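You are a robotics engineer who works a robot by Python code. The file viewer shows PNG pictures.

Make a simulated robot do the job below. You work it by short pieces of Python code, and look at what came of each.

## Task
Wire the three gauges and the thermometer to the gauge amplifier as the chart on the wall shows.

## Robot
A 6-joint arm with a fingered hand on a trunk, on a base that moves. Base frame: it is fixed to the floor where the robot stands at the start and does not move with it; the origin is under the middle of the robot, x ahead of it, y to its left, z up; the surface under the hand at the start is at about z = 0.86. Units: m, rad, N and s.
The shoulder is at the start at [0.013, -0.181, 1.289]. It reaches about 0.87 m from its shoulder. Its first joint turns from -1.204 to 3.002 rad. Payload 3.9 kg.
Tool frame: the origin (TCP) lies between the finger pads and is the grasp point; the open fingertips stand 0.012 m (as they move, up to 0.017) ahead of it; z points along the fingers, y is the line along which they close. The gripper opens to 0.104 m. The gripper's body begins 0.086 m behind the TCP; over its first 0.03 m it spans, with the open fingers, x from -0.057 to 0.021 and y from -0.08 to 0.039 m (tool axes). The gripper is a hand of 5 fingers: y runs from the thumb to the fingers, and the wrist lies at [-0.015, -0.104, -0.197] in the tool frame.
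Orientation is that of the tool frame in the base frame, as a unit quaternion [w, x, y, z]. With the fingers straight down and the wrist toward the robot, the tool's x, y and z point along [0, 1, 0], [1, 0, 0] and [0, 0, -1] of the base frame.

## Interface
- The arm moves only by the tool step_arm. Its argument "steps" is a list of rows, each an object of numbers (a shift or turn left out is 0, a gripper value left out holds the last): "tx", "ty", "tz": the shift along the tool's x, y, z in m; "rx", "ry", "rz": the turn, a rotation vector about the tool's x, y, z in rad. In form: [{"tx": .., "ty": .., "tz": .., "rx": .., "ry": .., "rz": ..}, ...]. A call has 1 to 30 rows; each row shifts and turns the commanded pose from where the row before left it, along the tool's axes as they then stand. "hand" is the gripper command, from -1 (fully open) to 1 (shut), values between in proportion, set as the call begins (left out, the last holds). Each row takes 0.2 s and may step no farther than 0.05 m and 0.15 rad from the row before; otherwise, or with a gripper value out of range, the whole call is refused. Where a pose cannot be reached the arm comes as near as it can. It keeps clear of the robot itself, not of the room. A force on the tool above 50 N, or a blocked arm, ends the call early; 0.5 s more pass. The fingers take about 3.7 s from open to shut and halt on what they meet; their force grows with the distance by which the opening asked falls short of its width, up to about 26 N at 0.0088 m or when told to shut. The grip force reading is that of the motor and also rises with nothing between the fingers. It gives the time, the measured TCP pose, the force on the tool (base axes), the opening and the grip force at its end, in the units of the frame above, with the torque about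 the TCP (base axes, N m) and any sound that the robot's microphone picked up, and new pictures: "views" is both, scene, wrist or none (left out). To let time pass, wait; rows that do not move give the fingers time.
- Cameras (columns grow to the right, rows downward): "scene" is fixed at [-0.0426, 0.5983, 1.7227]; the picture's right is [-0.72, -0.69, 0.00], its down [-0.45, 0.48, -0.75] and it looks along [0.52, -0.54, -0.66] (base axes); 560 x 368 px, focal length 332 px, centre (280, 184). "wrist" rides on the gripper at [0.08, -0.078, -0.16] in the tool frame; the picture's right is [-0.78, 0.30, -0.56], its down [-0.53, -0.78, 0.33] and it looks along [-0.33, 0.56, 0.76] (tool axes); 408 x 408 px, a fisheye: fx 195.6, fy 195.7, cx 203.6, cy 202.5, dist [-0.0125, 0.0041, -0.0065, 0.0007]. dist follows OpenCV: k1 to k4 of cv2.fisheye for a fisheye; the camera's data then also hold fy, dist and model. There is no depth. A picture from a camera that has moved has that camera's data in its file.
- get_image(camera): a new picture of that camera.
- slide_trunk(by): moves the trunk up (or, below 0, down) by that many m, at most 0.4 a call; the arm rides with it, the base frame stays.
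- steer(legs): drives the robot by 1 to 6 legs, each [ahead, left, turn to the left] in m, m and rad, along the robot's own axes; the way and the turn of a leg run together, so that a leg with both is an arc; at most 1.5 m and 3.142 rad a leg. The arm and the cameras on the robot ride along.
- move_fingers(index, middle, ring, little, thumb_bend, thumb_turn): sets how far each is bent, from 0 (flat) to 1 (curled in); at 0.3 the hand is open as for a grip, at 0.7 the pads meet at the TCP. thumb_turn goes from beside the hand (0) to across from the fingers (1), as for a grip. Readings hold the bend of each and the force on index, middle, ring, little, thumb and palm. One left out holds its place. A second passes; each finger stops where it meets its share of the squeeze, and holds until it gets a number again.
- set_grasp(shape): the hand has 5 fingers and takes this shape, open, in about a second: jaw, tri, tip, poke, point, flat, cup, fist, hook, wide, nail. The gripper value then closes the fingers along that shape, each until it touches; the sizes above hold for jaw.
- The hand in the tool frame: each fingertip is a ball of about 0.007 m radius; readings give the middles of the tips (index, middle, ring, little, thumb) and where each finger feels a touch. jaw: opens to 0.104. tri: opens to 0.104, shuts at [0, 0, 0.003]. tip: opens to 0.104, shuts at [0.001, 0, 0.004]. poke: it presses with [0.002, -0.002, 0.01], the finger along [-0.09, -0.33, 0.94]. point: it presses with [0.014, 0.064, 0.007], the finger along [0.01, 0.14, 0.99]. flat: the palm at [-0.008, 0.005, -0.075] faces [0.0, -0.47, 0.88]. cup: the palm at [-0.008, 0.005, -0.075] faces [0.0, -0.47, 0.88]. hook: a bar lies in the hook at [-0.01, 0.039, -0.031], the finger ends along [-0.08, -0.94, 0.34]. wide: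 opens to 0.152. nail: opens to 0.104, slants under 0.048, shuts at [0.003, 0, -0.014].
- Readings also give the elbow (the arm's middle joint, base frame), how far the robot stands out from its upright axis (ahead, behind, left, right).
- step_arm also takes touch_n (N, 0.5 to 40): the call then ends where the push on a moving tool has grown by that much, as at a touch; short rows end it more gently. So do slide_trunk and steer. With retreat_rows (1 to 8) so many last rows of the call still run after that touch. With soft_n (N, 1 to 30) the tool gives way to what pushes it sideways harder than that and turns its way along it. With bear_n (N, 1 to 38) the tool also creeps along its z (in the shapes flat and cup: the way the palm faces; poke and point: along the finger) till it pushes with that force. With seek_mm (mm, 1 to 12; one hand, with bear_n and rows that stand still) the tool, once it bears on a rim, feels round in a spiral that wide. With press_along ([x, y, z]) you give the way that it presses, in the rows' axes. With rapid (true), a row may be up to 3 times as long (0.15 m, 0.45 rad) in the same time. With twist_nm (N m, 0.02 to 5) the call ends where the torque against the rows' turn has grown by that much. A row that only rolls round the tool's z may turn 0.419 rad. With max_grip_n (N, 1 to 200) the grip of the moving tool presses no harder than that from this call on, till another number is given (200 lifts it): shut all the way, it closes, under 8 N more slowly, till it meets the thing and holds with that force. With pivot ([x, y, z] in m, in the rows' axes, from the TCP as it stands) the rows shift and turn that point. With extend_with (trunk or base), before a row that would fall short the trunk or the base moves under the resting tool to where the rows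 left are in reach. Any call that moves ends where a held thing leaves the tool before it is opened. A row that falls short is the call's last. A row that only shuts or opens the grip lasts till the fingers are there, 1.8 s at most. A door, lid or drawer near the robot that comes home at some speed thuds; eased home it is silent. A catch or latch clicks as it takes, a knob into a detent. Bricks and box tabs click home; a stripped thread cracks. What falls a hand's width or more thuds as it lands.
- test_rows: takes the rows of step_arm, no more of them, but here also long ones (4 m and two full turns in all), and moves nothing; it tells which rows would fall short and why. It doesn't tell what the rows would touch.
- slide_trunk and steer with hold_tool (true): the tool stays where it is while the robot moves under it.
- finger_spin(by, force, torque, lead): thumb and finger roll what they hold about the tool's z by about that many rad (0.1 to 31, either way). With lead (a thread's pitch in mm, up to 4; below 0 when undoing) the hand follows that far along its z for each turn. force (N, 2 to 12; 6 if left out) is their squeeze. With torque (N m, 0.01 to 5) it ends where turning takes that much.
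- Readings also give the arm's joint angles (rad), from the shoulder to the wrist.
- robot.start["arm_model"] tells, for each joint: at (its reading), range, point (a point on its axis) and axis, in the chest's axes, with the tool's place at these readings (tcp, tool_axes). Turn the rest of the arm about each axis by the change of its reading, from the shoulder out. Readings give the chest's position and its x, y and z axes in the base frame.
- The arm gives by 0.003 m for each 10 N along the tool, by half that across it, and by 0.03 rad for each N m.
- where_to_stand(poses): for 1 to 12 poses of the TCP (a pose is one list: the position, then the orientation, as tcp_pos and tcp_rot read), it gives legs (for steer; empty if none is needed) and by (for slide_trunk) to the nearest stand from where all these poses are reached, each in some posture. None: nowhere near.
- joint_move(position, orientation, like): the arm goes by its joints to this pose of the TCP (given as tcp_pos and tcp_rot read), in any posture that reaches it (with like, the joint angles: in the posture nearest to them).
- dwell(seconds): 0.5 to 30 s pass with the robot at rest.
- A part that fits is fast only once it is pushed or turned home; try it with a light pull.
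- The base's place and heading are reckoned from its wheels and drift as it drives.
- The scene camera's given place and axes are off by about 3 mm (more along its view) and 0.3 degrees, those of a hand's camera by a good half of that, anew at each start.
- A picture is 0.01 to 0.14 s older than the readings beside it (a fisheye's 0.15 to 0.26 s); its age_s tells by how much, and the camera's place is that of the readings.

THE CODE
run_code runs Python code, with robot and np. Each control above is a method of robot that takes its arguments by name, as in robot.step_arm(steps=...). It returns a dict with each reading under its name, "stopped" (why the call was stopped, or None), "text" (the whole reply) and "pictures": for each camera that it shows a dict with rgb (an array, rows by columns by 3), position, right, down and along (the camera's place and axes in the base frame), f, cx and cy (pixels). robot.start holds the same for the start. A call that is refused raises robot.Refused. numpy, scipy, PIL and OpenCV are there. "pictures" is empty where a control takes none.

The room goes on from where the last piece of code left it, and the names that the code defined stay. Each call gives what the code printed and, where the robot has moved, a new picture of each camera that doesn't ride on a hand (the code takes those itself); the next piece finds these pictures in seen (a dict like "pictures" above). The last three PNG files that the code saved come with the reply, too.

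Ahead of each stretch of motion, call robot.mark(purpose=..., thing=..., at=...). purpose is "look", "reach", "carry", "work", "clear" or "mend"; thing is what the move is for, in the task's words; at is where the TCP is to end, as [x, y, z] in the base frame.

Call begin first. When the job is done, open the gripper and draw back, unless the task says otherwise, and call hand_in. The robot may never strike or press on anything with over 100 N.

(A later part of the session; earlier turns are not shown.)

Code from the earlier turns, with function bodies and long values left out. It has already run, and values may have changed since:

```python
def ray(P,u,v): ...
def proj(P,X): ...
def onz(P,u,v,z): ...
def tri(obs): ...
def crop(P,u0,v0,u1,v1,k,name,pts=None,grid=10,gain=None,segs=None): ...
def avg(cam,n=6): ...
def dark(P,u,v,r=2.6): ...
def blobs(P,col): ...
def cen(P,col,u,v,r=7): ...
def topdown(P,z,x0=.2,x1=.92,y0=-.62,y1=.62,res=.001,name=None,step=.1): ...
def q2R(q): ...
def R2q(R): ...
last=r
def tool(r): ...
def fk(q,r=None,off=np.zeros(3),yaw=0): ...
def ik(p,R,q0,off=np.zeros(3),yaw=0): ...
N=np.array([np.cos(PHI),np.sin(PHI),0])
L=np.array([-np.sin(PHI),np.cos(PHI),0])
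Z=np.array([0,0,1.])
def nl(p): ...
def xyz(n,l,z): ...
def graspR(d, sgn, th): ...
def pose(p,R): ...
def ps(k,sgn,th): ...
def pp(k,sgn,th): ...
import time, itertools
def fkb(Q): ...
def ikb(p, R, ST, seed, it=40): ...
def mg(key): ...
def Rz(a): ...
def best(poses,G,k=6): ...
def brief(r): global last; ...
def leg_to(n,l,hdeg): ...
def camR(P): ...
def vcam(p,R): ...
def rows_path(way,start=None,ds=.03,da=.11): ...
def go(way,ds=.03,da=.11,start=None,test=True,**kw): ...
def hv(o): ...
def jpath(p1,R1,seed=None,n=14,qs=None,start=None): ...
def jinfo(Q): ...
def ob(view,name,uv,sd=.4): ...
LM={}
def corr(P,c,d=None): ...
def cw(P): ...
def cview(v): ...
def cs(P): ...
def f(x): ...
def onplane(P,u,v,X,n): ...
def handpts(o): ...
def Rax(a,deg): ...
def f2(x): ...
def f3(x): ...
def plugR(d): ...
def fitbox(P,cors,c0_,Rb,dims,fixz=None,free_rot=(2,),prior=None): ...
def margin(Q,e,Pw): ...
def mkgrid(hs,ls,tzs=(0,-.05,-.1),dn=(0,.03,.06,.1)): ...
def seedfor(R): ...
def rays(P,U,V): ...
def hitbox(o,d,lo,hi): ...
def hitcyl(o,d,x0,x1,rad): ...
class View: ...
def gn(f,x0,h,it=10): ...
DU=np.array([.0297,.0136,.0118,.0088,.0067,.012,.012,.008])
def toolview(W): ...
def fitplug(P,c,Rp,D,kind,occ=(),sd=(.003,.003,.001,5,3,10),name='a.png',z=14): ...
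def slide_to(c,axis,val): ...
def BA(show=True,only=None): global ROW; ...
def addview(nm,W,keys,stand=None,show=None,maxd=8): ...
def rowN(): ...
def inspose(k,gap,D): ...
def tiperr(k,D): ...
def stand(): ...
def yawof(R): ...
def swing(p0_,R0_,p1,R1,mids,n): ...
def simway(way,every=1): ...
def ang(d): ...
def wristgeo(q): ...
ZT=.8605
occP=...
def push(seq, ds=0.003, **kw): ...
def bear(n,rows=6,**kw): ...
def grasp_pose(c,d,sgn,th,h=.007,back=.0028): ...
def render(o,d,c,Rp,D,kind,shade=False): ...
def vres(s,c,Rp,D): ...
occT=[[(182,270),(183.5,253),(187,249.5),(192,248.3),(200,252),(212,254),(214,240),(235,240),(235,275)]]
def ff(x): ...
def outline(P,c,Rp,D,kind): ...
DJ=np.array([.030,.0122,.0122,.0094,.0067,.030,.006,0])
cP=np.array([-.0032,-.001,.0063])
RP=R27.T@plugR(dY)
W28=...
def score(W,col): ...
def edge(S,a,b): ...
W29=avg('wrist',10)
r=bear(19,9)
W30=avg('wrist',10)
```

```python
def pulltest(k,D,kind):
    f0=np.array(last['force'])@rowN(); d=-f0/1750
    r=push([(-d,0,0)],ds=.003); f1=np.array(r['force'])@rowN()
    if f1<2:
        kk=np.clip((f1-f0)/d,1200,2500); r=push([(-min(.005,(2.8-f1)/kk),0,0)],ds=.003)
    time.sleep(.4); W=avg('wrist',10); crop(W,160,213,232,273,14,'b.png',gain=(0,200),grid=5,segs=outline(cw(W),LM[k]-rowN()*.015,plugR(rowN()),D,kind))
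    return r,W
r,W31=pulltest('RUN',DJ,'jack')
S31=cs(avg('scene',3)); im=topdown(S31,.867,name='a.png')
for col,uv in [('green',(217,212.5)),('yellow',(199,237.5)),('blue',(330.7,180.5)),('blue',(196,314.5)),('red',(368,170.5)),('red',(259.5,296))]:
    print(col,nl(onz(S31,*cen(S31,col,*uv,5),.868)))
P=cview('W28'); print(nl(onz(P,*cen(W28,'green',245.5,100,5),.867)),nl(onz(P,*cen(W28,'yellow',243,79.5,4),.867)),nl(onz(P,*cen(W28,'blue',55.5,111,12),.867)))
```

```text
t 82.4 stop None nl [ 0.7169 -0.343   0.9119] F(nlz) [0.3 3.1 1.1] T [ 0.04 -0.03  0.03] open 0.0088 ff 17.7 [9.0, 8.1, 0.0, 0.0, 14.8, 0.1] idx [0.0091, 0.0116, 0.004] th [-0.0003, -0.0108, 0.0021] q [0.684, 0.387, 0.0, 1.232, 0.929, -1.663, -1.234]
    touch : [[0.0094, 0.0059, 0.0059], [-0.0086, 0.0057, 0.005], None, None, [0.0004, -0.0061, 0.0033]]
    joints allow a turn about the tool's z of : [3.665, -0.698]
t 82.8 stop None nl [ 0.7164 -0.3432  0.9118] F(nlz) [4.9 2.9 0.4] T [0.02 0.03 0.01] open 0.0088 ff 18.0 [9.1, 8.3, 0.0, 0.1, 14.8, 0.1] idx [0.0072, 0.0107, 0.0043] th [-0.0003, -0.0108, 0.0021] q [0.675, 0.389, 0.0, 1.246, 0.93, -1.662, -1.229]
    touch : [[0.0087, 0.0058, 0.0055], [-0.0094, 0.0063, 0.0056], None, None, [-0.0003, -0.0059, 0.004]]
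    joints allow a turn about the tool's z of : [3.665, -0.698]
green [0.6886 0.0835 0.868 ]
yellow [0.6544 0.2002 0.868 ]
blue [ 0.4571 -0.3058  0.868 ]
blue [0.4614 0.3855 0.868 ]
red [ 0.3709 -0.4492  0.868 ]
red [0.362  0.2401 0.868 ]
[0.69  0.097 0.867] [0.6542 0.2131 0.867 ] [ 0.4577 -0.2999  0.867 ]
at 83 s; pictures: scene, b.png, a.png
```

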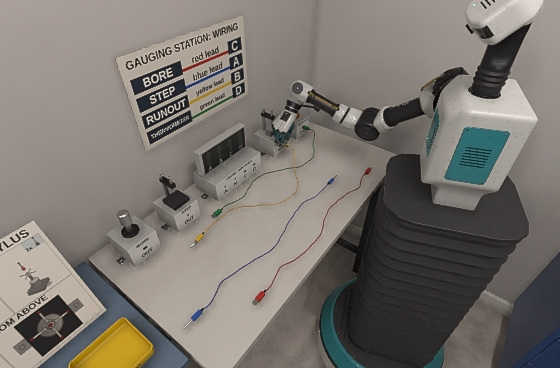

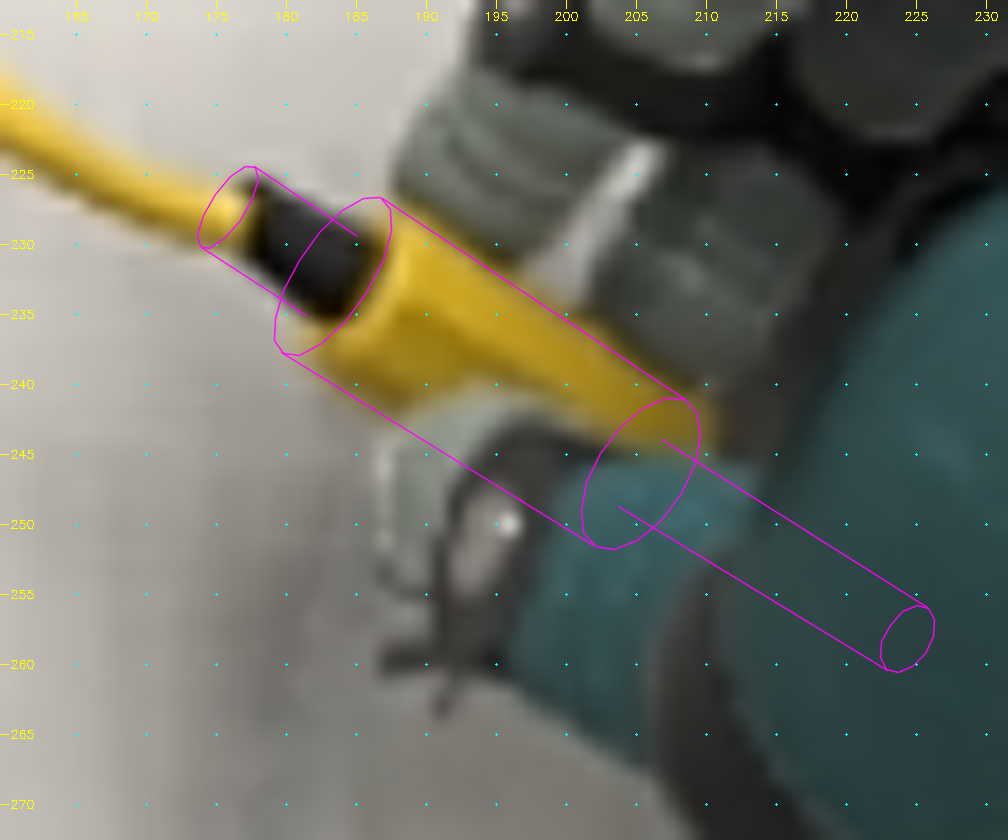

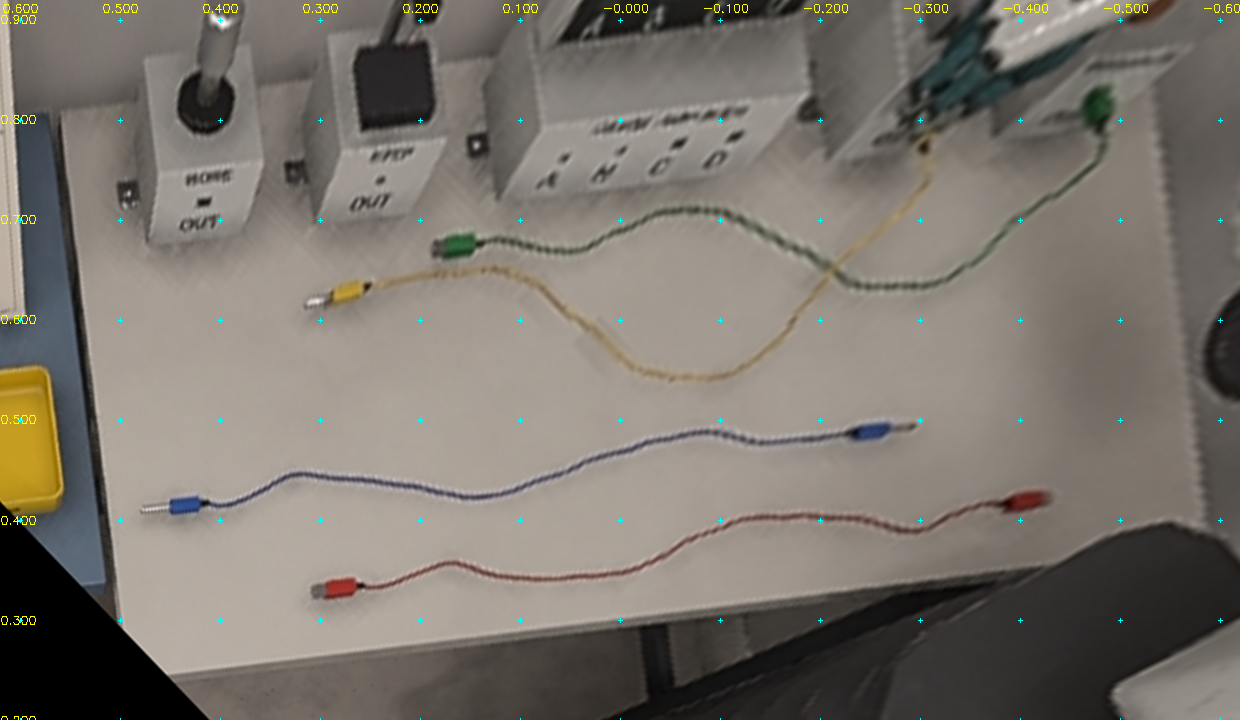

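```python
def margin(Q,e,Pw):
    m=np.min([ (Q[:,1]+.4)*2,(Q[:,3]-.35)*.7,(2.0-np.abs(Q[:,5]))*2,(np.abs(Q[:,5])-.1),3.0-np.abs(Q[:,6]),2.86-np.abs(Q[:,4]),(2.5-Q[:,3])*1.5,(Pw[:,2,2]-.95)*6,np.abs(jinfo(Q))*12],0)
    return np.where(e<.002,m,-1)
def job(c,a,k,sgn,th,gap):
    Rg=graspR(Rz(a)@N,sgn,th); Ri=graspR(N,sgn,th); c=xyz(c[0],c[1],.873); s=LM[k]+.006*Z
    return [(c,Rg),(c+.04*Z,Rg),((c+s-gap*N)/2+.035*Z,graspR(Rz(a/2)@N,sgn,th)),(s-gap*N,Ri),(s-.008*N,Ri),(s-.02*N+.03*Z,Ri)]
J1=job((.689,.085),90,'D',1,4,.06); J2=job((.654,.2),100,'B',1,4,.075); J3=job((.461,.385),90,'STEP',1,4,.075); J4=job((.362,.24),90,'BORE',1,4,.06)
J5=job((.457,-.35),-90,'A',-1,5,.075); J6=job((.42,-.25),-100,'C',-1,5,.06)
G3=mkgrid([10,20,30,40,50,60],np.arange(-.1,.61,.05),tzs=(0,.05),dn=(0,.04,.08,.12,.16))
for nm,J in [('12',J1+J2),('34',J3+J4),('3',J3),('4',J4),('23',J2+J3),('56',J5+J6)]:
    print(nm); best(J,G3,3)
```

```text
12
[0.0861 0.2    0.3491 0.05  ] [0.47 0.49 0.55 0.61 0.38 0.51 0.46 0.48 0.46 0.37 0.41 0.47]
[0.0861 0.15   0.3491 0.05  ] [0.48 0.5  0.51 0.51 0.41 0.52 0.38 0.35 0.5  0.34 0.38 0.44]
[0.0389 0.15   0.5236 0.05  ] [0.54 0.57 0.63 0.55 0.31 0.45 0.51 0.53 0.52 0.3  0.3  0.44]
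    [ 0.25  0.18  0.    1.53  0.01 -1.14  0.38] elbow [0.279 0.018 1.029] wrist [0.584 0.056 1.069]
    [ 0.27  0.19  0.    1.63  0.03 -1.26  0.38] elbow [0.286 0.015 1.032] wrist [0.584 0.056 1.109]
    [ 0.25  0.34  0.    1.6  -0.22 -1.49  1.12] elbow [ 0.291 -0.031  1.041] wrist [0.586 0.013 1.123]
    [ 0.38  0.48  0.    1.24 -0.2  -1.7   1.73] elbow [ 0.336 -0.062  1.075] wrist [ 0.644 -0.063  1.108]
    [ 0.61  0.43  0.    0.89 -0.29 -1.54  1.7 ] elbow [ 0.389 -0.028  1.107] wrist [ 0.696 -0.063  1.108]
    [ 0.56  0.47  0.    1.07 -0.26 -1.67  1.66] elbow [ 0.377 -0.042  1.1  ] wrist [ 0.684 -0.063  1.138]
    [ 0.27 -0.1   0.    1.54 -0.15 -1.15  0.21] elbow [0.253 0.105 1.027] wrist [0.556 0.154 1.069]
    [ 0.29 -0.11  0.    1.64 -0.16 -1.27  0.19] elbow [0.259 0.11  1.03 ] wrist [0.556 0.154 1.109]
    [ 0.27  0.02  0.    1.63 -0.5  -1.49  1.01] elbow [0.268 0.069 1.026] wrist [0.556 0.116 1.123]
    [ 0.4   0.24  0.    1.33 -0.43 -1.82  1.75] elbow [0.326 0.014 1.052] wrist [0.627 0.047 1.107]
    [ 0.65  0.24  0.    0.94 -0.46 -1.65  1.77] elbow [0.387 0.037 1.096] wrist [0.694 0.047 1.107]
    [ 0.61  0.25  0.    1.1  -0.45 -1.76  1.72] elbow [0.378 0.03  1.089] wrist [0.682 0.047 1.137]
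34
[-0.0011  0.3     1.0472  0.05  ] [0.47 0.45 0.32 0.31 0.39 0.23 0.28 0.07 0.09 0.   0.19 0.13]
[-0.0811  0.      1.0472  0.    ] [ 0.5   0.53  0.38 -1.   -1.   -1.    0.09  0.12  0.42 -1.   -1.   -1.  ]
[-0.0811  0.      1.0472  0.05  ] [ 0.4   0.49  0.28 -1.   -1.   -1.    0.37  0.39  0.38 -1.   -1.   -1.  ]
    [-0.36  0.25  0.    2.08 -0.34 -1.38  1.21] elbow [0.184 0.103 1.028] wrist [0.356 0.356 1.069]
    [-0.35  0.29  0.    2.2  -0.3  -1.51  1.19] elbow [0.2   0.102 1.03 ] wrist [0.356 0.356 1.109]
    [-0.41  0.87  0.    2.09  0.22 -1.84  2.18] elbow [0.349 0.043 1.132] wrist [0.463 0.333 1.123]
    [-0.25  1.08  0.    1.58  0.71 -1.84  2.64] elbow [0.406 0.065 1.179] wrist [0.625 0.279 1.107]
    [ 0.15  0.9   0.    1.13  0.37 -1.81  2.27] elbow [0.412 0.141 1.137] wrist [0.692 0.279 1.107]
    [ 0.02  1.01  0.    1.32  0.54 -1.88  2.38] elbow [0.418 0.108 1.162] wrist [0.68  0.279 1.137]
    [-1.02  0.31  0.    2.32 -0.52 -1.09  1.56] elbow [ 0.12  -0.051  1.152] wrist [0.258 0.211 1.069]
    [-1.09  0.42  0.    2.45 -0.48 -1.2   1.62] elbow [ 0.148 -0.069  1.176] wrist [0.258 0.211 1.109]
    [-0.36  0.64  0.    2.15 -0.01 -1.96  2.04] elbow [0.298 0.064 1.08 ] wrist [0.42  0.346 1.123]
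    [ 0.49  0.52  0.    1.06 -0.07 -2.    2.28] elbow [0.38  0.277 1.096] wrist [0.638 0.449 1.107]
    [ 0.74  0.52  0.    0.62 -0.18 -1.77  2.2 ] elbow [0.409 0.324 1.144] wrist [0.69  0.449 1.107]
    [ 0.65  0.55  0.    0.86 -0.13 -1.93  2.19] elbow [0.405 0.302 1.129] wrist [0.678 0.449 1.137]
3
[-0.0411  0.3     1.0472  0.05  ] [0.53 0.55 0.47 0.3  0.27 0.4 ]
[-0.0048  0.4     0.8727  0.05  ] [0.54 0.35 0.25 0.39 0.43 0.41]
[-0.0011  0.3     1.0472  0.05  ] [0.47 0.45 0.32 0.31 0.39 0.23]
    [-0.32  0.39  0.    2.01 -0.22 -1.37  1.27] elbow [0.192 0.096 1.039] wrist [0.356 0.356 1.069]
    [-0.32  0.46  0.    2.13 -0.16 -1.49  1.28] elbow [0.213 0.089 1.048] wrist [0.356 0.356 1.109]
    [-0.35  0.93  0.    1.97  0.28 -1.77  2.15] elbow [0.328 0.052 1.142] wrist [0.463 0.333 1.123]
    [-0.02  0.96  0.    1.33  0.5  -1.85  2.42] elbow [0.366 0.106 1.147] wrist [0.625 0.279 1.107]
    [ 0.46  0.82  0.    0.73  0.13 -1.65  2.09] elbow [0.391 0.207 1.147] wrist [0.692 0.279 1.107]
    [ 0.31  0.9   0.    0.99  0.28 -1.8   2.15] elbow [0.388 0.168 1.149] wrist [0.68  0.279 1.137]
4
[0.0352 0.3    0.8727 0.05  ] [0.25 0.04 0.21 0.01 0.22 0.11]
[-0.0011  0.3     1.0472  0.05  ] [0.28 0.07 0.09 0.   0.19 0.13]
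[0.0389 0.2    1.0472 0.05  ] [ 0.18  0.03  0.04 -0.01  0.02  0.13]
    [-0.87 -0.04  0.    2.33 -0.54 -1.01  1.05] elbow [0.018 0.021 1.105] wrist [0.257 0.211 1.069]
    [-0.88 -0.06  0.    2.47 -0.5  -1.12  0.96] elbow [0.013 0.025 1.106] wrist [0.257 0.211 1.109]
    [-0.12  0.18  0.    2.06 -0.5  -1.89  1.54] elbow [0.215 0.145 1.011] wrist [0.42  0.346 1.123]
    [ 0.58  0.27  0.    1.04 -0.33 -1.99  2.19] elbow [0.374 0.289 1.086] wrist [0.638 0.449 1.107]
    [ 0.79  0.3   0.    0.66 -0.35 -1.8   2.19] elbow [0.412 0.317 1.134] wrist [0.69  0.449 1.107]
    [ 0.73  0.31  0.    0.87 -0.34 -1.95  2.15] elbow [0.405 0.306 1.12 ] wrist [0.678 0.449 1.137]
23
[-0.0048  0.3     0.6981  0.05  ] [0.81 0.92 0.74 0.6  0.1  0.33 0.37 0.38 0.42 0.26 0.11 0.3 ]
[-0.0048  0.2     0.8727  0.05  ] [0.8  0.93 0.57 0.52 0.41 0.53 0.39 0.39 0.38 0.07 0.12 0.31]
[0.0352 0.3    0.6981 0.05  ] [0.84 0.91 0.4  0.55 0.45 0.59 0.2  0.12 0.37 0.05 0.4  0.19]
    [-0.02  0.7   0.    1.56  0.39 -0.95  0.65] elbow [0.273 0.02  1.085] wrist [0.556 0.154 1.069]
    [-0.05  0.8   0.    1.67  0.45 -1.02  0.72] elbow [ 0.284 -0.001  1.106] wrist [0.556 0.154 1.109]
    [-0.18  0.96  0.    1.66  0.3  -1.34  1.62] elbow [ 0.288 -0.042  1.147] wrist [0.556 0.116 1.123]
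    [ 0.07  0.92  0.    1.2   0.32 -1.62  2.03] elbow [ 0.32  -0.004  1.139] wrist [0.627 0.047 1.107]
    [ 0.66  0.76  0.    0.49 -0.07 -1.35  1.78] elbow [0.395 0.105 1.164] wrist [0.694 0.047 1.107]
    [ 0.47  0.83  0.    0.82  0.08 -1.54  1.8 ] elbow [0.372 0.064 1.15 ] wrist [0.682 0.047 1.137]
    [-0.06 -0.18  0.    1.87 -0.52 -1.24  0.69] elbow [0.087 0.219 1.011] wrist [0.356 0.356 1.069]
    [-0.02 -0.2   0.    1.97 -0.53 -1.36  0.62] elbow [0.091 0.233 1.013] wrist [0.356 0.356 1.109]
    [ 0.17  0.15  0.    1.74 -0.49 -1.74  1.37] elbow [0.214 0.185 1.02 ] wrist [0.463 0.333 1.123]
    [ 0.5   0.4   0.    1.1  -0.26 -1.87  2.  ] elbow [0.332 0.181 1.083] wrist [0.625 0.279 1.107]
    [ 0.85  0.4   0.    0.5  -0.36 -1.57  2.  ] elbow [0.391 0.232 1.156] wrist [0.692 0.279 1.107]
    [ 0.75  0.42  0.    0.78 -0.32 -1.75  1.95] elbow [0.378 0.213 1.134] wrist [0.68  0.279 1.137]
56
[ 0.0861 -0.1     0.3491  0.05  ] [0.44 0.26 0.37 0.65 0.29 0.45 0.39 0.24 0.36 0.71 0.45 0.58]
[ 0.0965 -0.05    0.1745  0.05  ] [0.52 0.35 0.37 0.47 0.2  0.39 0.42 0.24 0.35 0.63 0.32 0.48]
[-0.0811  0.      1.0472  0.    ] [-1.   -1.   -1.    0.43 -1.    0.13 -1.   -1.   -1.    0.27 -1.   -1.  ]
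    [-0.68  0.58  0.    2.21 -0.09 -1.02  0.84] elbow [ 0.077 -0.487  1.105] wrist [ 0.352 -0.348  1.071]
    [-0.76  0.8   0.    2.32 -0.06 -1.09  1.04] elbow [ 0.108 -0.535  1.153] wrist [ 0.352 -0.348  1.111]
    [-0.02  0.18  0.    2.12  0.34 -1.44 -0.33] elbow [ 0.197 -0.313  1.012] wrist [ 0.481 -0.249  1.125]
    [ 0.6  -0.07  0.    1.28  0.51 -1.53 -1.15] elbow [ 0.348 -0.172  1.081] wrist [ 0.653 -0.108  1.109]
    [ 0.89 -0.01  0.    0.77  0.58 -1.36 -1.28] elbow [ 0.414 -0.167  1.149] wrist [ 0.72  -0.108  1.109]
    [ 0.82 -0.02  0.    1.    0.56 -1.48 -1.2 ] elbow [ 0.4   -0.169  1.131] wrist [ 0.708 -0.108  1.139]
    [-0.5  -0.21  0.    2.22 -0.52 -1.14  0.42] elbow [ 0.012 -0.245  1.041] wrist [ 0.317 -0.23   1.071]
    [-0.46 -0.25  0.    2.34 -0.52 -1.26  0.32] elbow [ 0.018 -0.227  1.039] wrist [ 0.317 -0.23   1.111]
    [-0.06  0.15  0.    2.15  0.25 -1.43 -0.27] elbow [ 0.181 -0.307  1.009] wrist [ 0.464 -0.247  1.125]
    [ 0.55  0.19  0.    1.36  0.76 -1.59 -1.19] elbow [ 0.359 -0.256  1.073] wrist [ 0.669 -0.217  1.11 ]
    [ 0.76  0.19  0.    1.    0.74 -1.5  -1.32] elbow [ 0.408 -0.239  1.119] wrist [ 0.721 -0.217  1.11 ]
    [ 0.71  0.2   0.    1.18  0.75 -1.6  -1.23] elbow [ 0.398 -0.246  1.108] wrist [ 0.709 -0.217  1.14 ]
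at 83 s; pictures: none, as the robot has not moved
```

```python
pc,Rc=tool(last)
robot.mark(purpose='clear',thing='yellow lead, plug in the RUNOUT gauge',at=xyz(.635,-.385,.945).tolist())
r=brief(robot.step_arm(steps=[{}],hand=hv(.022)))
pc,Rc=tool(last); pu=pc+xyz(-.010,0,.022); Rn=Rz(-3)@graspR(L,1,4)
way=[(pu,Rc,.0125)]+swing(pu,Rc,xyz(.635,-.385,.94),Rn,[xyz(.665,-.345,.955)],13)
t=go(way,ds=.05,da=.15,test='only')
if 'every row' in t['text'] and r['opening']>.018:
    r=go(way,ds=.05,da=.15,test=False)
    time.sleep(.4); W32=avg('wrist',12)
    crop(W32,120,80,280,220,8,'a.png',segs=outline(cw(W32),LM['RUN']-rowN()*.015,plugR(rowN()),DJ,'jack'))
    robot.mark(purpose='reach',thing='green lead, left plug',at=xyz(.689,.082,.872).tolist())
    r=brief(robot.slide_trunk(by=.05))
    lg=leg_to(.07,.19,24); print(lg)
```

```text
t 84.9 stop None nl [ 0.7168 -0.346   0.9121] F(nlz) [-0.5 -0.   0.1] T [-0.03 -0.02  0.03] open 0.0237 ff 0.0 [0.0, 0.0, 0.0, 0.3, 0.1, 0.0] idx [0.0093, 0.018, 0.0039] th [0.0005, -0.0196, 0.0012] q [0.679, 0.389, 0.0, 1.241, 0.93, -1.662, -1.23]
    mean force : [0.56, 0.83, 0.2]
    touch : [None, None, None, [-0.0533, 0.0164, -0.0426], None]
    joints allow a turn about the tool's z of : [3.665, -0.698]
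15 rows; every row is in reach
fingertips at the last pose, as now bent (base frame): [[0.69, -0.299, 0.936], [0.691, -0.317, 0.935], [0.667, -0.338, 0.994], [0.667, -0.35, 1.0], [0.653, -0.31, 0.938]]
t 89.0 stop None nl [ 0.6328 -0.3831  0.9386] F(nlz) [0.4 0.1 0.3] T [-0.   -0.02 -0.02] open 0.0238 ff 0.1 [0.1, 0.0, 0.0, 0.0, 0.0, 0.0] idx [0.0093, 0.018, 0.0039] th [0.0001, -0.0188, 0.0032] q [0.18, 0.251, 0.0, 2.012, 0.028, -1.564, 0.489]
    joints allow a turn about the tool's z of : [1.222, -2.094]
t 90.2 stop None nl [ 0.6335 -0.382   0.9872] F(nlz) [-0.3  0.2  0.1] T [ 0.02 -0.04  0.01] open 0.0238 ff 0.0 [0.0, 0.0, 0.1, 0.0, 0.1, 0.0] idx [0.0093, 0.018, 0.0039] th [0.0001, -0.0188, 0.0032] q [0.18, 0.246, 0.0, 1.993, 0.024, -1.559, 0.483]
[0.16101353291551188, 0.4140652082079765, 0.0503254218582706]
at 90 s; pictures: scene, a.png
```

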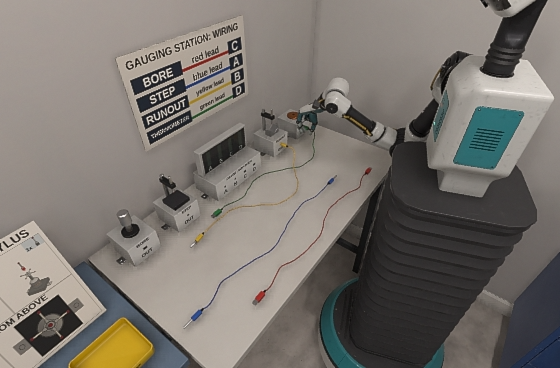

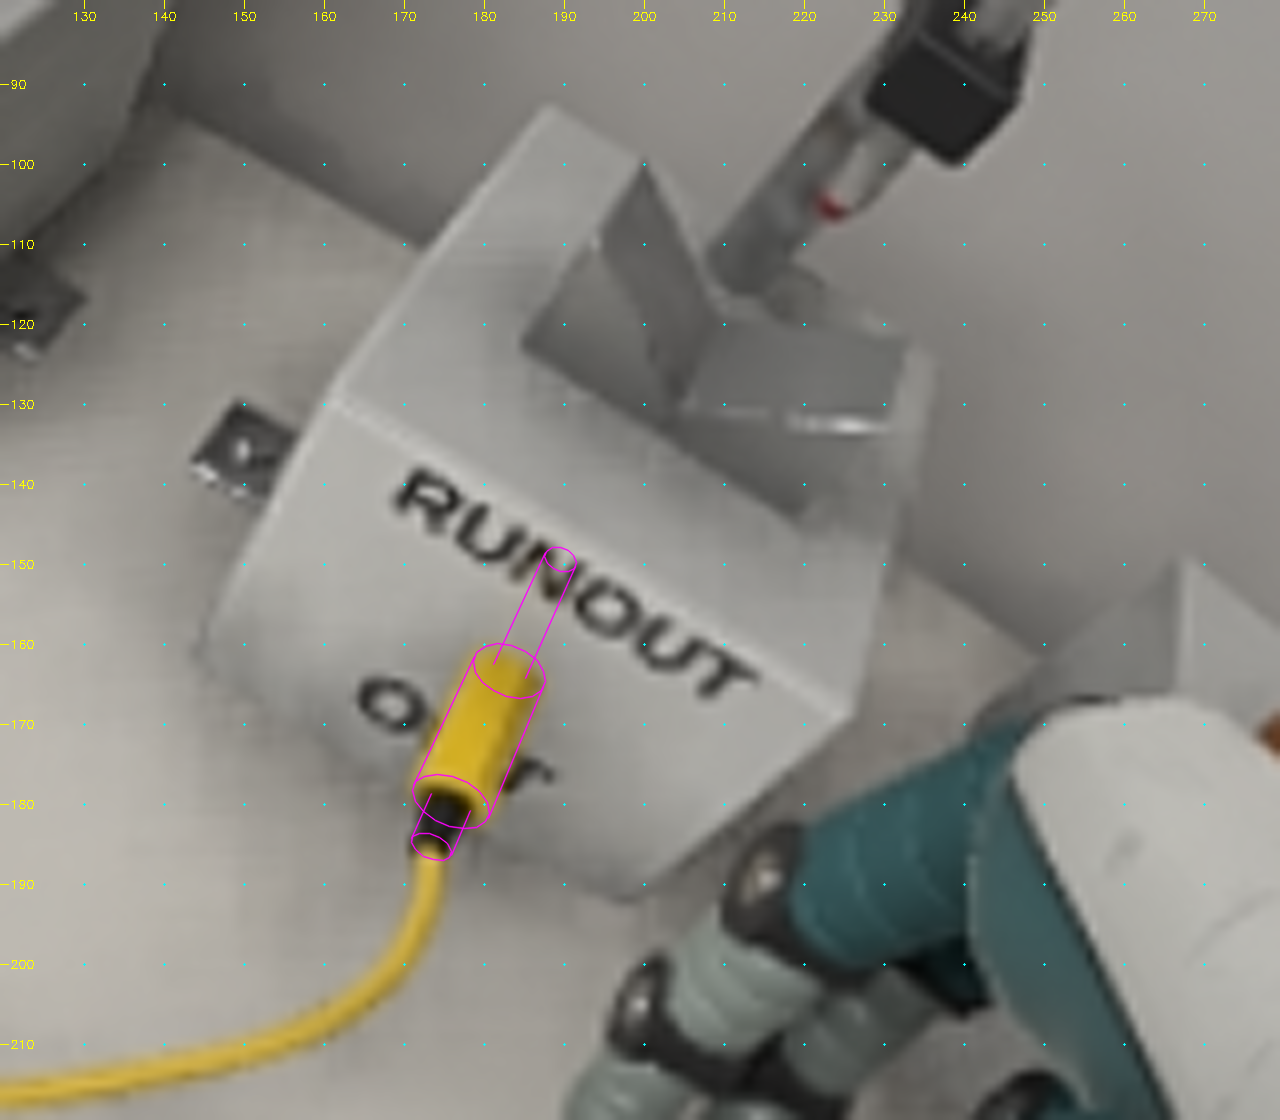

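```python
r=brief(robot.steer(legs=[lg])); print(stand())
time.sleep(.4); W33=avg('wrist',14); CUR=3
crop(W33,0,0,408,408,3,'a.png',grid=20,pts=proj(cw(W33),[LM[k] for k in ['A','B','C','D','STEP','BORE','ampBR']]))
```

```text
t 93.4 stop None nl [0.6247 0.083  0.9893] F(nlz) [0.5 0.8 0. ] T [0.   0.01 0.  ] open 0.0238 ff 0.2 [0.0, 0.0, 0.1, 0.0, 0.0, 0.0] idx [0.0093, 0.018, 0.0039] th [0.0001, -0.0188, 0.0032] q [0.182, 0.244, 0.0, 1.997, 0.024, -1.562, 0.482]
[0.067  0.1833 0.4166 0.0511]
at 93 s; pictures: scene, a.png
```

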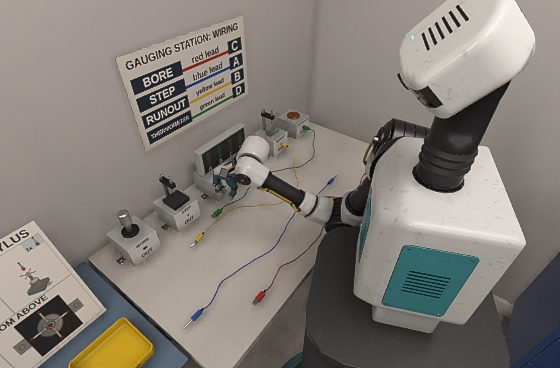

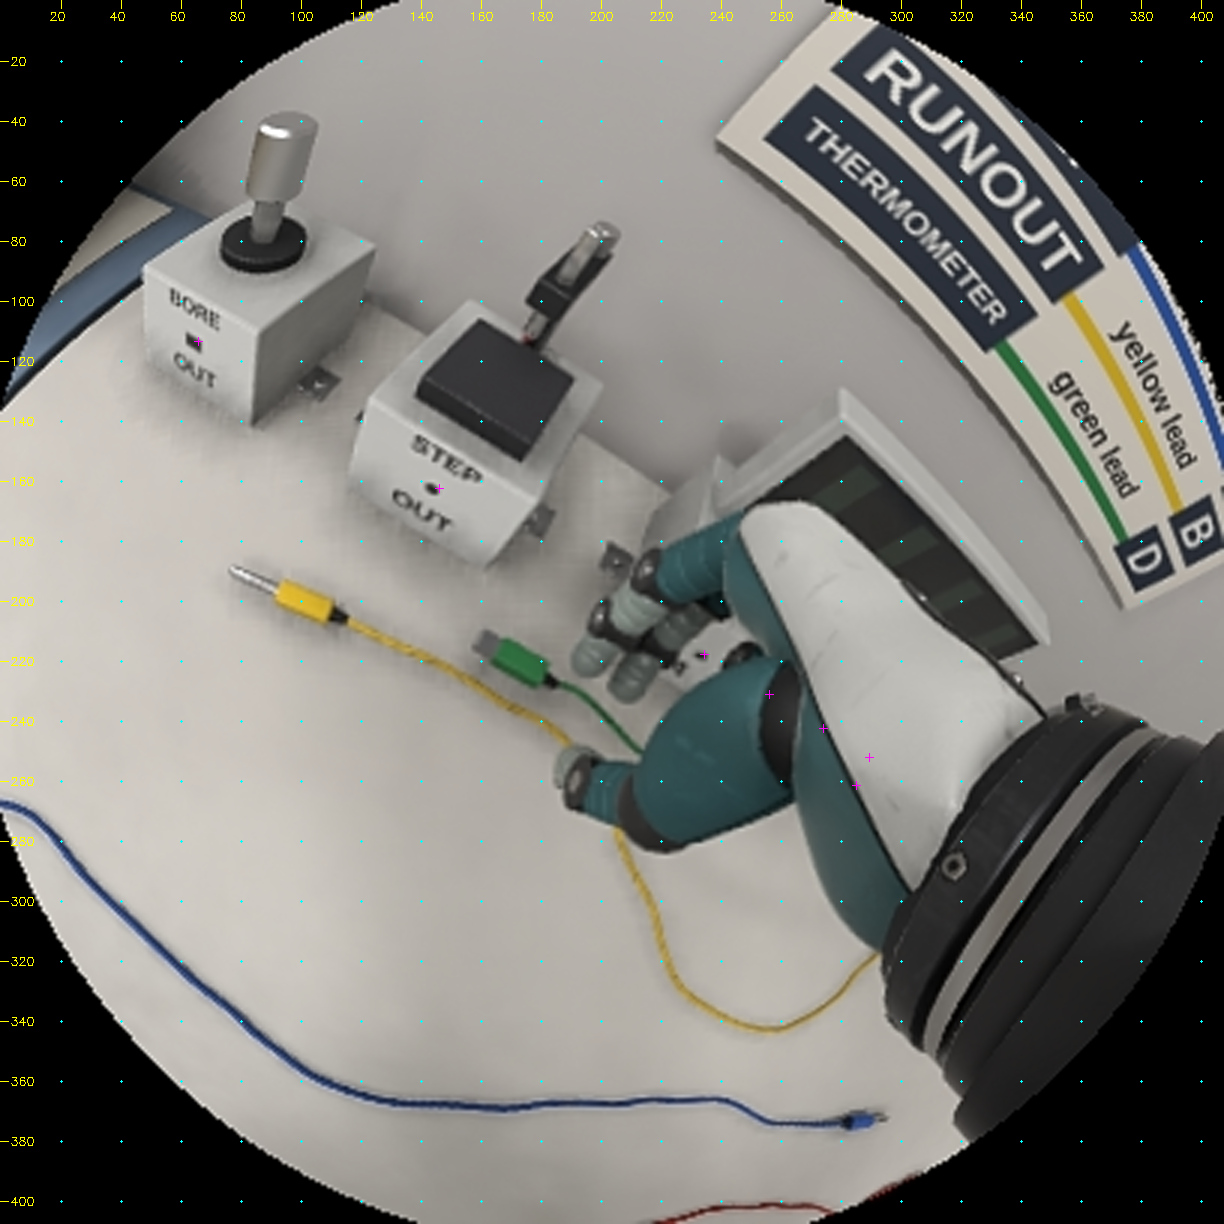

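```python
o=addview('W33',W33,[('BORE',(64.3,113.8)),('STEP',(143.8,162.3)),('A',(233.3,218.2))])
ob('W33','borBR',(83,142.3),.8); ob('W33','stpBR',(161,189.5),1); ob('W33','stpBL',(115.5,160),1); ob('W33','borTR',(86,111),.8); ob('W33','stpTR',(179.5,165.5),.8);ob('W33','stpTL',(122.5,132.3),.8)
ob('S','borBR',(161,245),.8); ob('S','stpBL',(178.3,232),.6); ob('S','borTR',(155,230.3),.6); ob('S','stpTL',(173.8,216),.6); ob('S','stpTR',(196.8,199.3),.7)
BA(only=['A','D','STEP','BORE','stpBR','stpBL'])
P=cw(W33); cG,RG_=fitplug(P,onz(P,173,220.5,ZT+.006),plugR(L),DU,'usb',sd=(.003,.003,.0001,.3,.3,10),name='a.png'); print(nl(cG),ang(RG_[:,0]))
print('yellow cord',[nl(onz(P,*u,ZT+.002)) for u in [(150,224),(160,229.5),(170,235),(180,241)]])
pG,RGr=grasp_pose(cG,Rz(ang(RG_[:,0]))@N,1,4)
robot.mark(purpose='reach',thing='green lead, left plug',at=pG.tolist())
pc,Rc=tool(last)
way=swing(pc,Rc,pG+xyz(-.003,0,.028),RGr,[pG+xyz(-.012,0,.07)],7)
r=go(way,ds=.05,da=.15,hand=hv(.019),max_grip_n=12)
time.sleep(.4); W34=avg('wrist',14)
crop(W34,0,0,408,408,3,'b.png',grid=20,pts=proj(cw(W34),[LM[k] for k in ['A','B','STEP','BORE','stpBR','stpTR']]))
P=cw(W34); cG2,RG2=fitplug(P,cG,RG_,DU,'usb',occT,sd=(.003,.003,.0001,.3,.3,10),name='c.png'); print(nl(cG2),ang(RG2[:,0]))
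```

```text
W33 BORE [ 63.83 114.11] vs [ 65.74 113.26] r 5.9
W33 STEP [143.49 162.55] vs [145.96 162.43] r 3.6
W33 A [233.12 218.2 ] vs [234.48 217.58] r 3.6
W0 {'thBL': (-0.8, 1.5)}
W7 {'RUN': (-0.0, -0.5), 'D': (-0.0, 0.9)}
W10 {'runBL': (-1.2, 1.6)}
W16 {'thTL': (1.7, -0.7)}
W28 {'runBR': (-2.1, -1.9)}
mount [ 0.0014  0.0002 -0.0005 -0.0032  0.0025 -0.0032] [0.0004 0.0004 0.0006 0.0016 0.0012 0.0015] row 0.76 [0.7281 0.9056] table z 0.8632
A [ 0.728  -0.0007  0.9055] [0.9 0.8 0.7]
D [ 0.7303 -0.1645  0.9058] [1.4 1.2 0.6]
STEP [0.7258 0.1774 0.9057] [0.8 0.8 0.7]
BORE [0.7235 0.3466 0.9056] [0.9 1.1 0.7]
stpBR [0.7266 0.1289 0.8633] [1.2 1.9 1.2]
stpBL [0.7259 0.2263 0.8635] [1.2 1.6 1.2]
dx mm [ 0.2  0.5 -0. ] roll,pitch,yaw [-0.   0.2 -1.1] sd [0.1 0.1 0.1 0.3 0.3 0.3] rms 0.37
[0.6852 0.087  0.8665] 88.93392835761607
yellow cord [array([0.6614, 0.1183, 0.8625]), array([0.6617, 0.0997, 0.8625]), array([0.6618, 0.0806, 0.8625]), array([0.6609, 0.0608, 0.8625])]
7 rows; every row is in reach
fingertips at the last pose, as now bent (base frame): [[0.684, 0.171, 0.897], [0.686, 0.153, 0.896], [0.663, 0.131, 0.953], [0.663, 0.12, 0.959], [0.648, 0.159, 0.897]]
t 95.2 stop None nl [0.6803 0.0838 0.9007] F(nlz) [0.2 0.3 0.5] T [0.04 0.03 0.01] open 0.0187 ff 0.0 [0.0, 0.1, 0.0, 0.0, 0.0, 0.0] idx [0.0091, 0.0162, 0.0034] th [-0.0001, -0.0171, 0.0034] q [0.246, 0.22, 0.0, 1.592, -0.005, -1.223, 0.473]
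    joints allow a turn about the tool's z of : [2.094, -2.094]
dx mm [-0.1 -0.3 -0.1] roll,pitch,yaw [ 0.  -0.   2.3] sd [0.1 0.1 0.1 0.3 0.3 0.2] rms 0.48
[0.6855 0.087  0.8664] 91.2445660960885
at 95 s; pictures: scene, a.png, b.png, c.png
```

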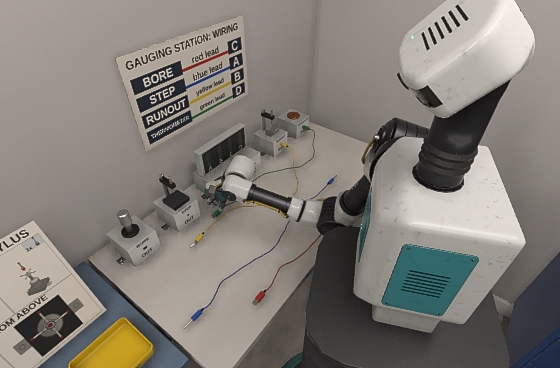

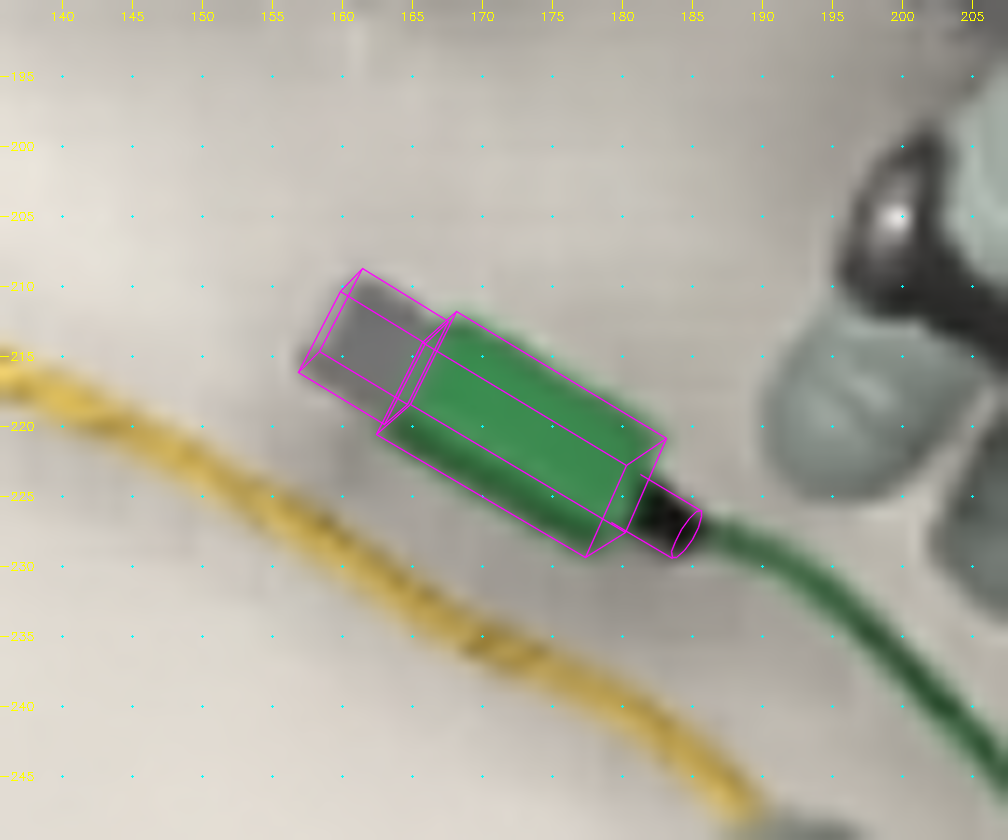

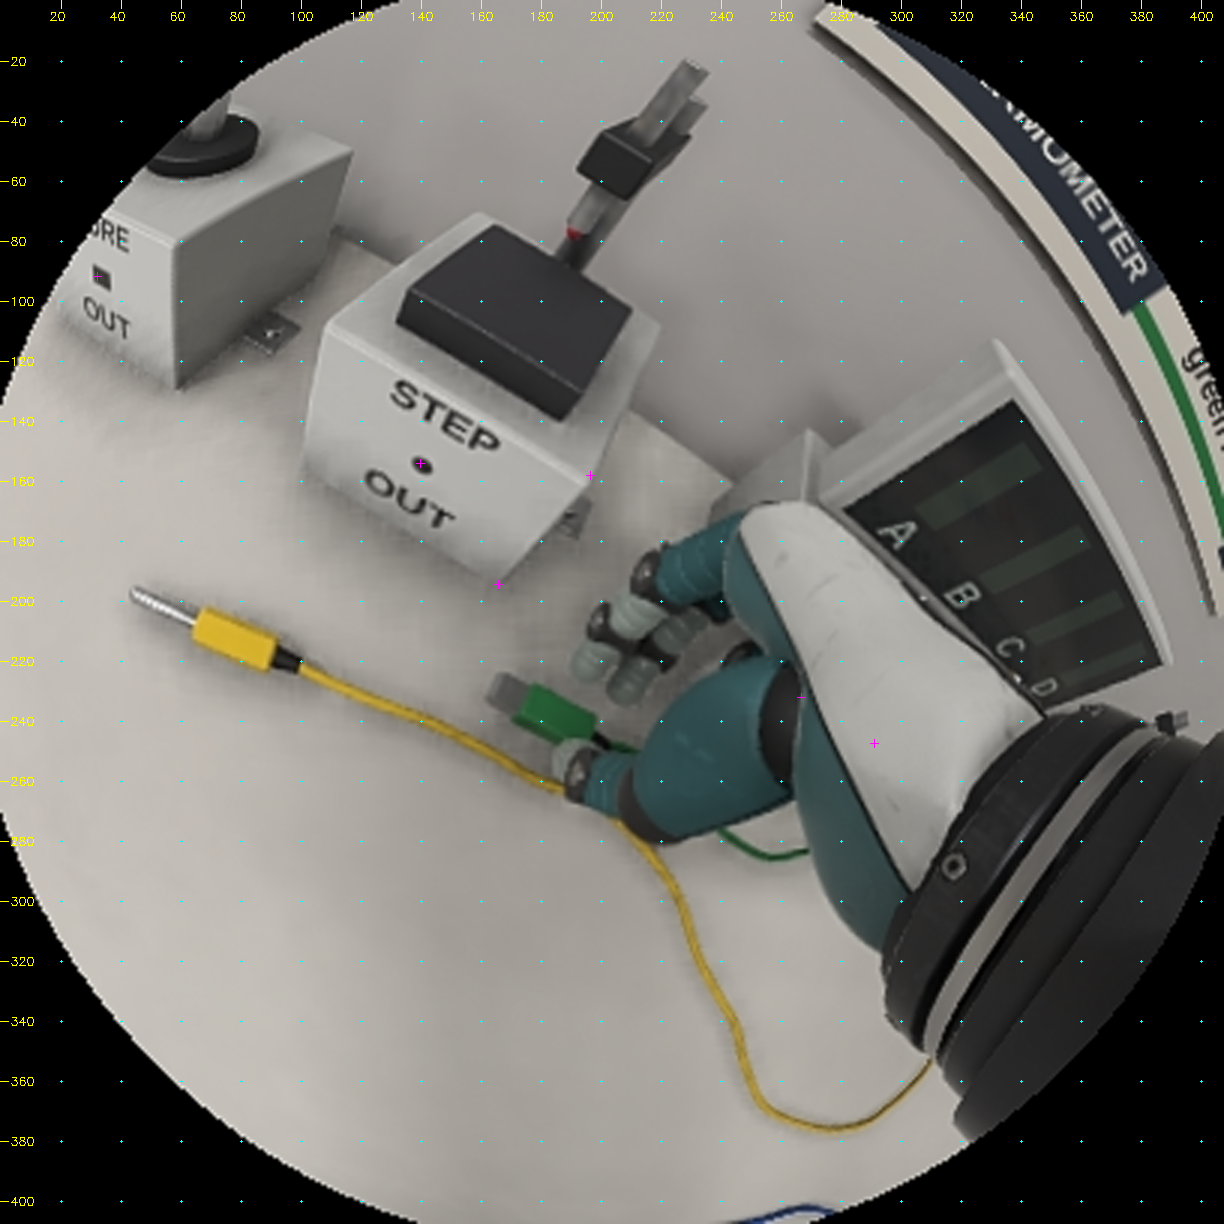

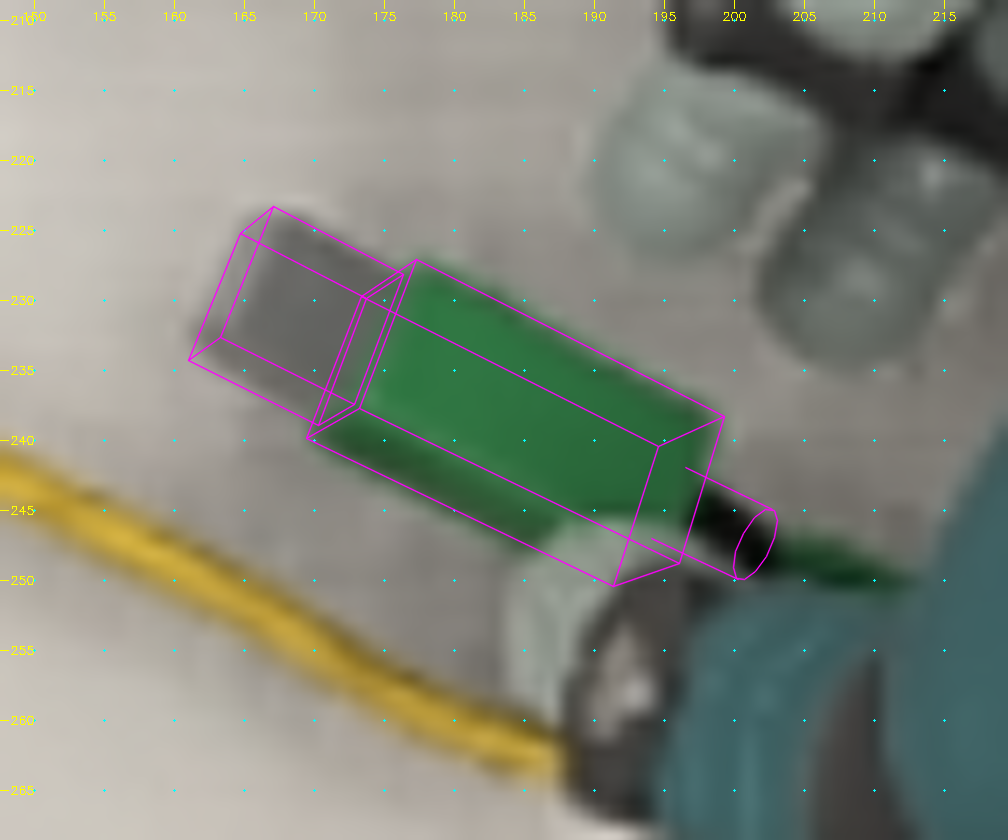

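```python
o=addview('W34',W34,['BORE','STEP']); ob('W34','borBR',(58,129.7),.8); ob('W34','borTR',(57.5,81),.8); ob('W34','stpTL',(108.5,108),.8); ob('W34','stpTR',(195.5,161),.8)
def descend(pG,Rg):
    global ztab
    r=go([(pG+.013*Z,Rg,.005),(pG-.004*Z,Rg,.003)],touch_n=3,test=False)
    p,R=tool(r); print([nl(p+R@r['fingertips'][i]) for i in (0,1,4)]); return r
def close(n):
    r=brief(robot.step_arm(steps=[{'tz':.0015},{},{},{}],hand=1,max_grip_n=n))
    if r['finger forces'][4]<.7*n: r=brief(robot.step_arm(steps=[{}]*2))
    print(r['fingertips']); return r
pG,RGr=grasp_pose(cG2+.0012*N,Rz(90.7)@N,1,4)
robot.mark(purpose='reach',thing='green lead, left plug',at=pG.tolist())
r=descend(pG,RGr); p35,R35=tool(r)
time.sleep(.4); W35=avg('wrist',10)
c35,R35t=fitplug(toolview(W35),R35.T@(cG2-p35),R35.T@RG2,DU,'usb',occT,sd=(.003,.003,.0001,.3,.3,10),name='a.png'); print(c35,R35t[:,0])
if p35[2]<.8738 and .0012<c35[0]<.0045 and abs(c35[1])<.004:
    r=close(12); p36,R36=tool(r); time.sleep(.4); W36=avg('wrist',14)
    c36,R36t=fitplug(toolview(W36),c35*[1,0,1],R35t,DU,'usb',occP,sd=(.003,.003,.0001,.3,.3,10),name='b.png'); print(c36,R36t[:,0])
```

```text
W34 BORE [33.5  92.13] vs [32.12 91.7 ] r 7.0
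W34 STEP [140.33 154.8 ] vs [139.72 154.05] r 4.9
t 97.9 stop stopped in row 10: the force on the tool changed by as much as was asked; the commanded pose now lies on the row's line, as far along as the tool got nl [0.6874 0.0843 0.8726] F(nlz) [ 0.6 -0.1  0.2] T [-0.01 -0.03  0.01] open 0.0186 ff 0.0 [0.1, 1.1, 0.0, 0.0, 0.0, 0.0] idx [0.0091, 0.0162, 0.0034] th [-0.0001, -0.0171, 0.0034] q [0.257, 0.222, 0.0, 1.492, 0.023, -1.131, 0.436]
    touch : [None, [-0.0137, 0.0149, 0.0119], None, None, None]
    joints allow a turn about the tool's z of : [1.92, -1.745]
    stopped in row 10 : the force on the tool changed by as much as was asked; the commanded pose now lies on the row's line, as far along as the tool got
[array([0.7034, 0.0938, 0.8698]), array([0.7042, 0.0754, 0.8683]), array([0.6703, 0.0843, 0.8693])]
dx mm [-1.  -0.6 -0.1] roll,pitch,yaw [-0.3 -0.6 -0.5] sd [0.1 0.1 0.1 0.3 0.3 0.2] rms 0.38
[ 0.0012 -0.0012  0.0065] [ 0.9981 -0.0015  0.0619]
at 98 s; pictures: scene, a.png
```

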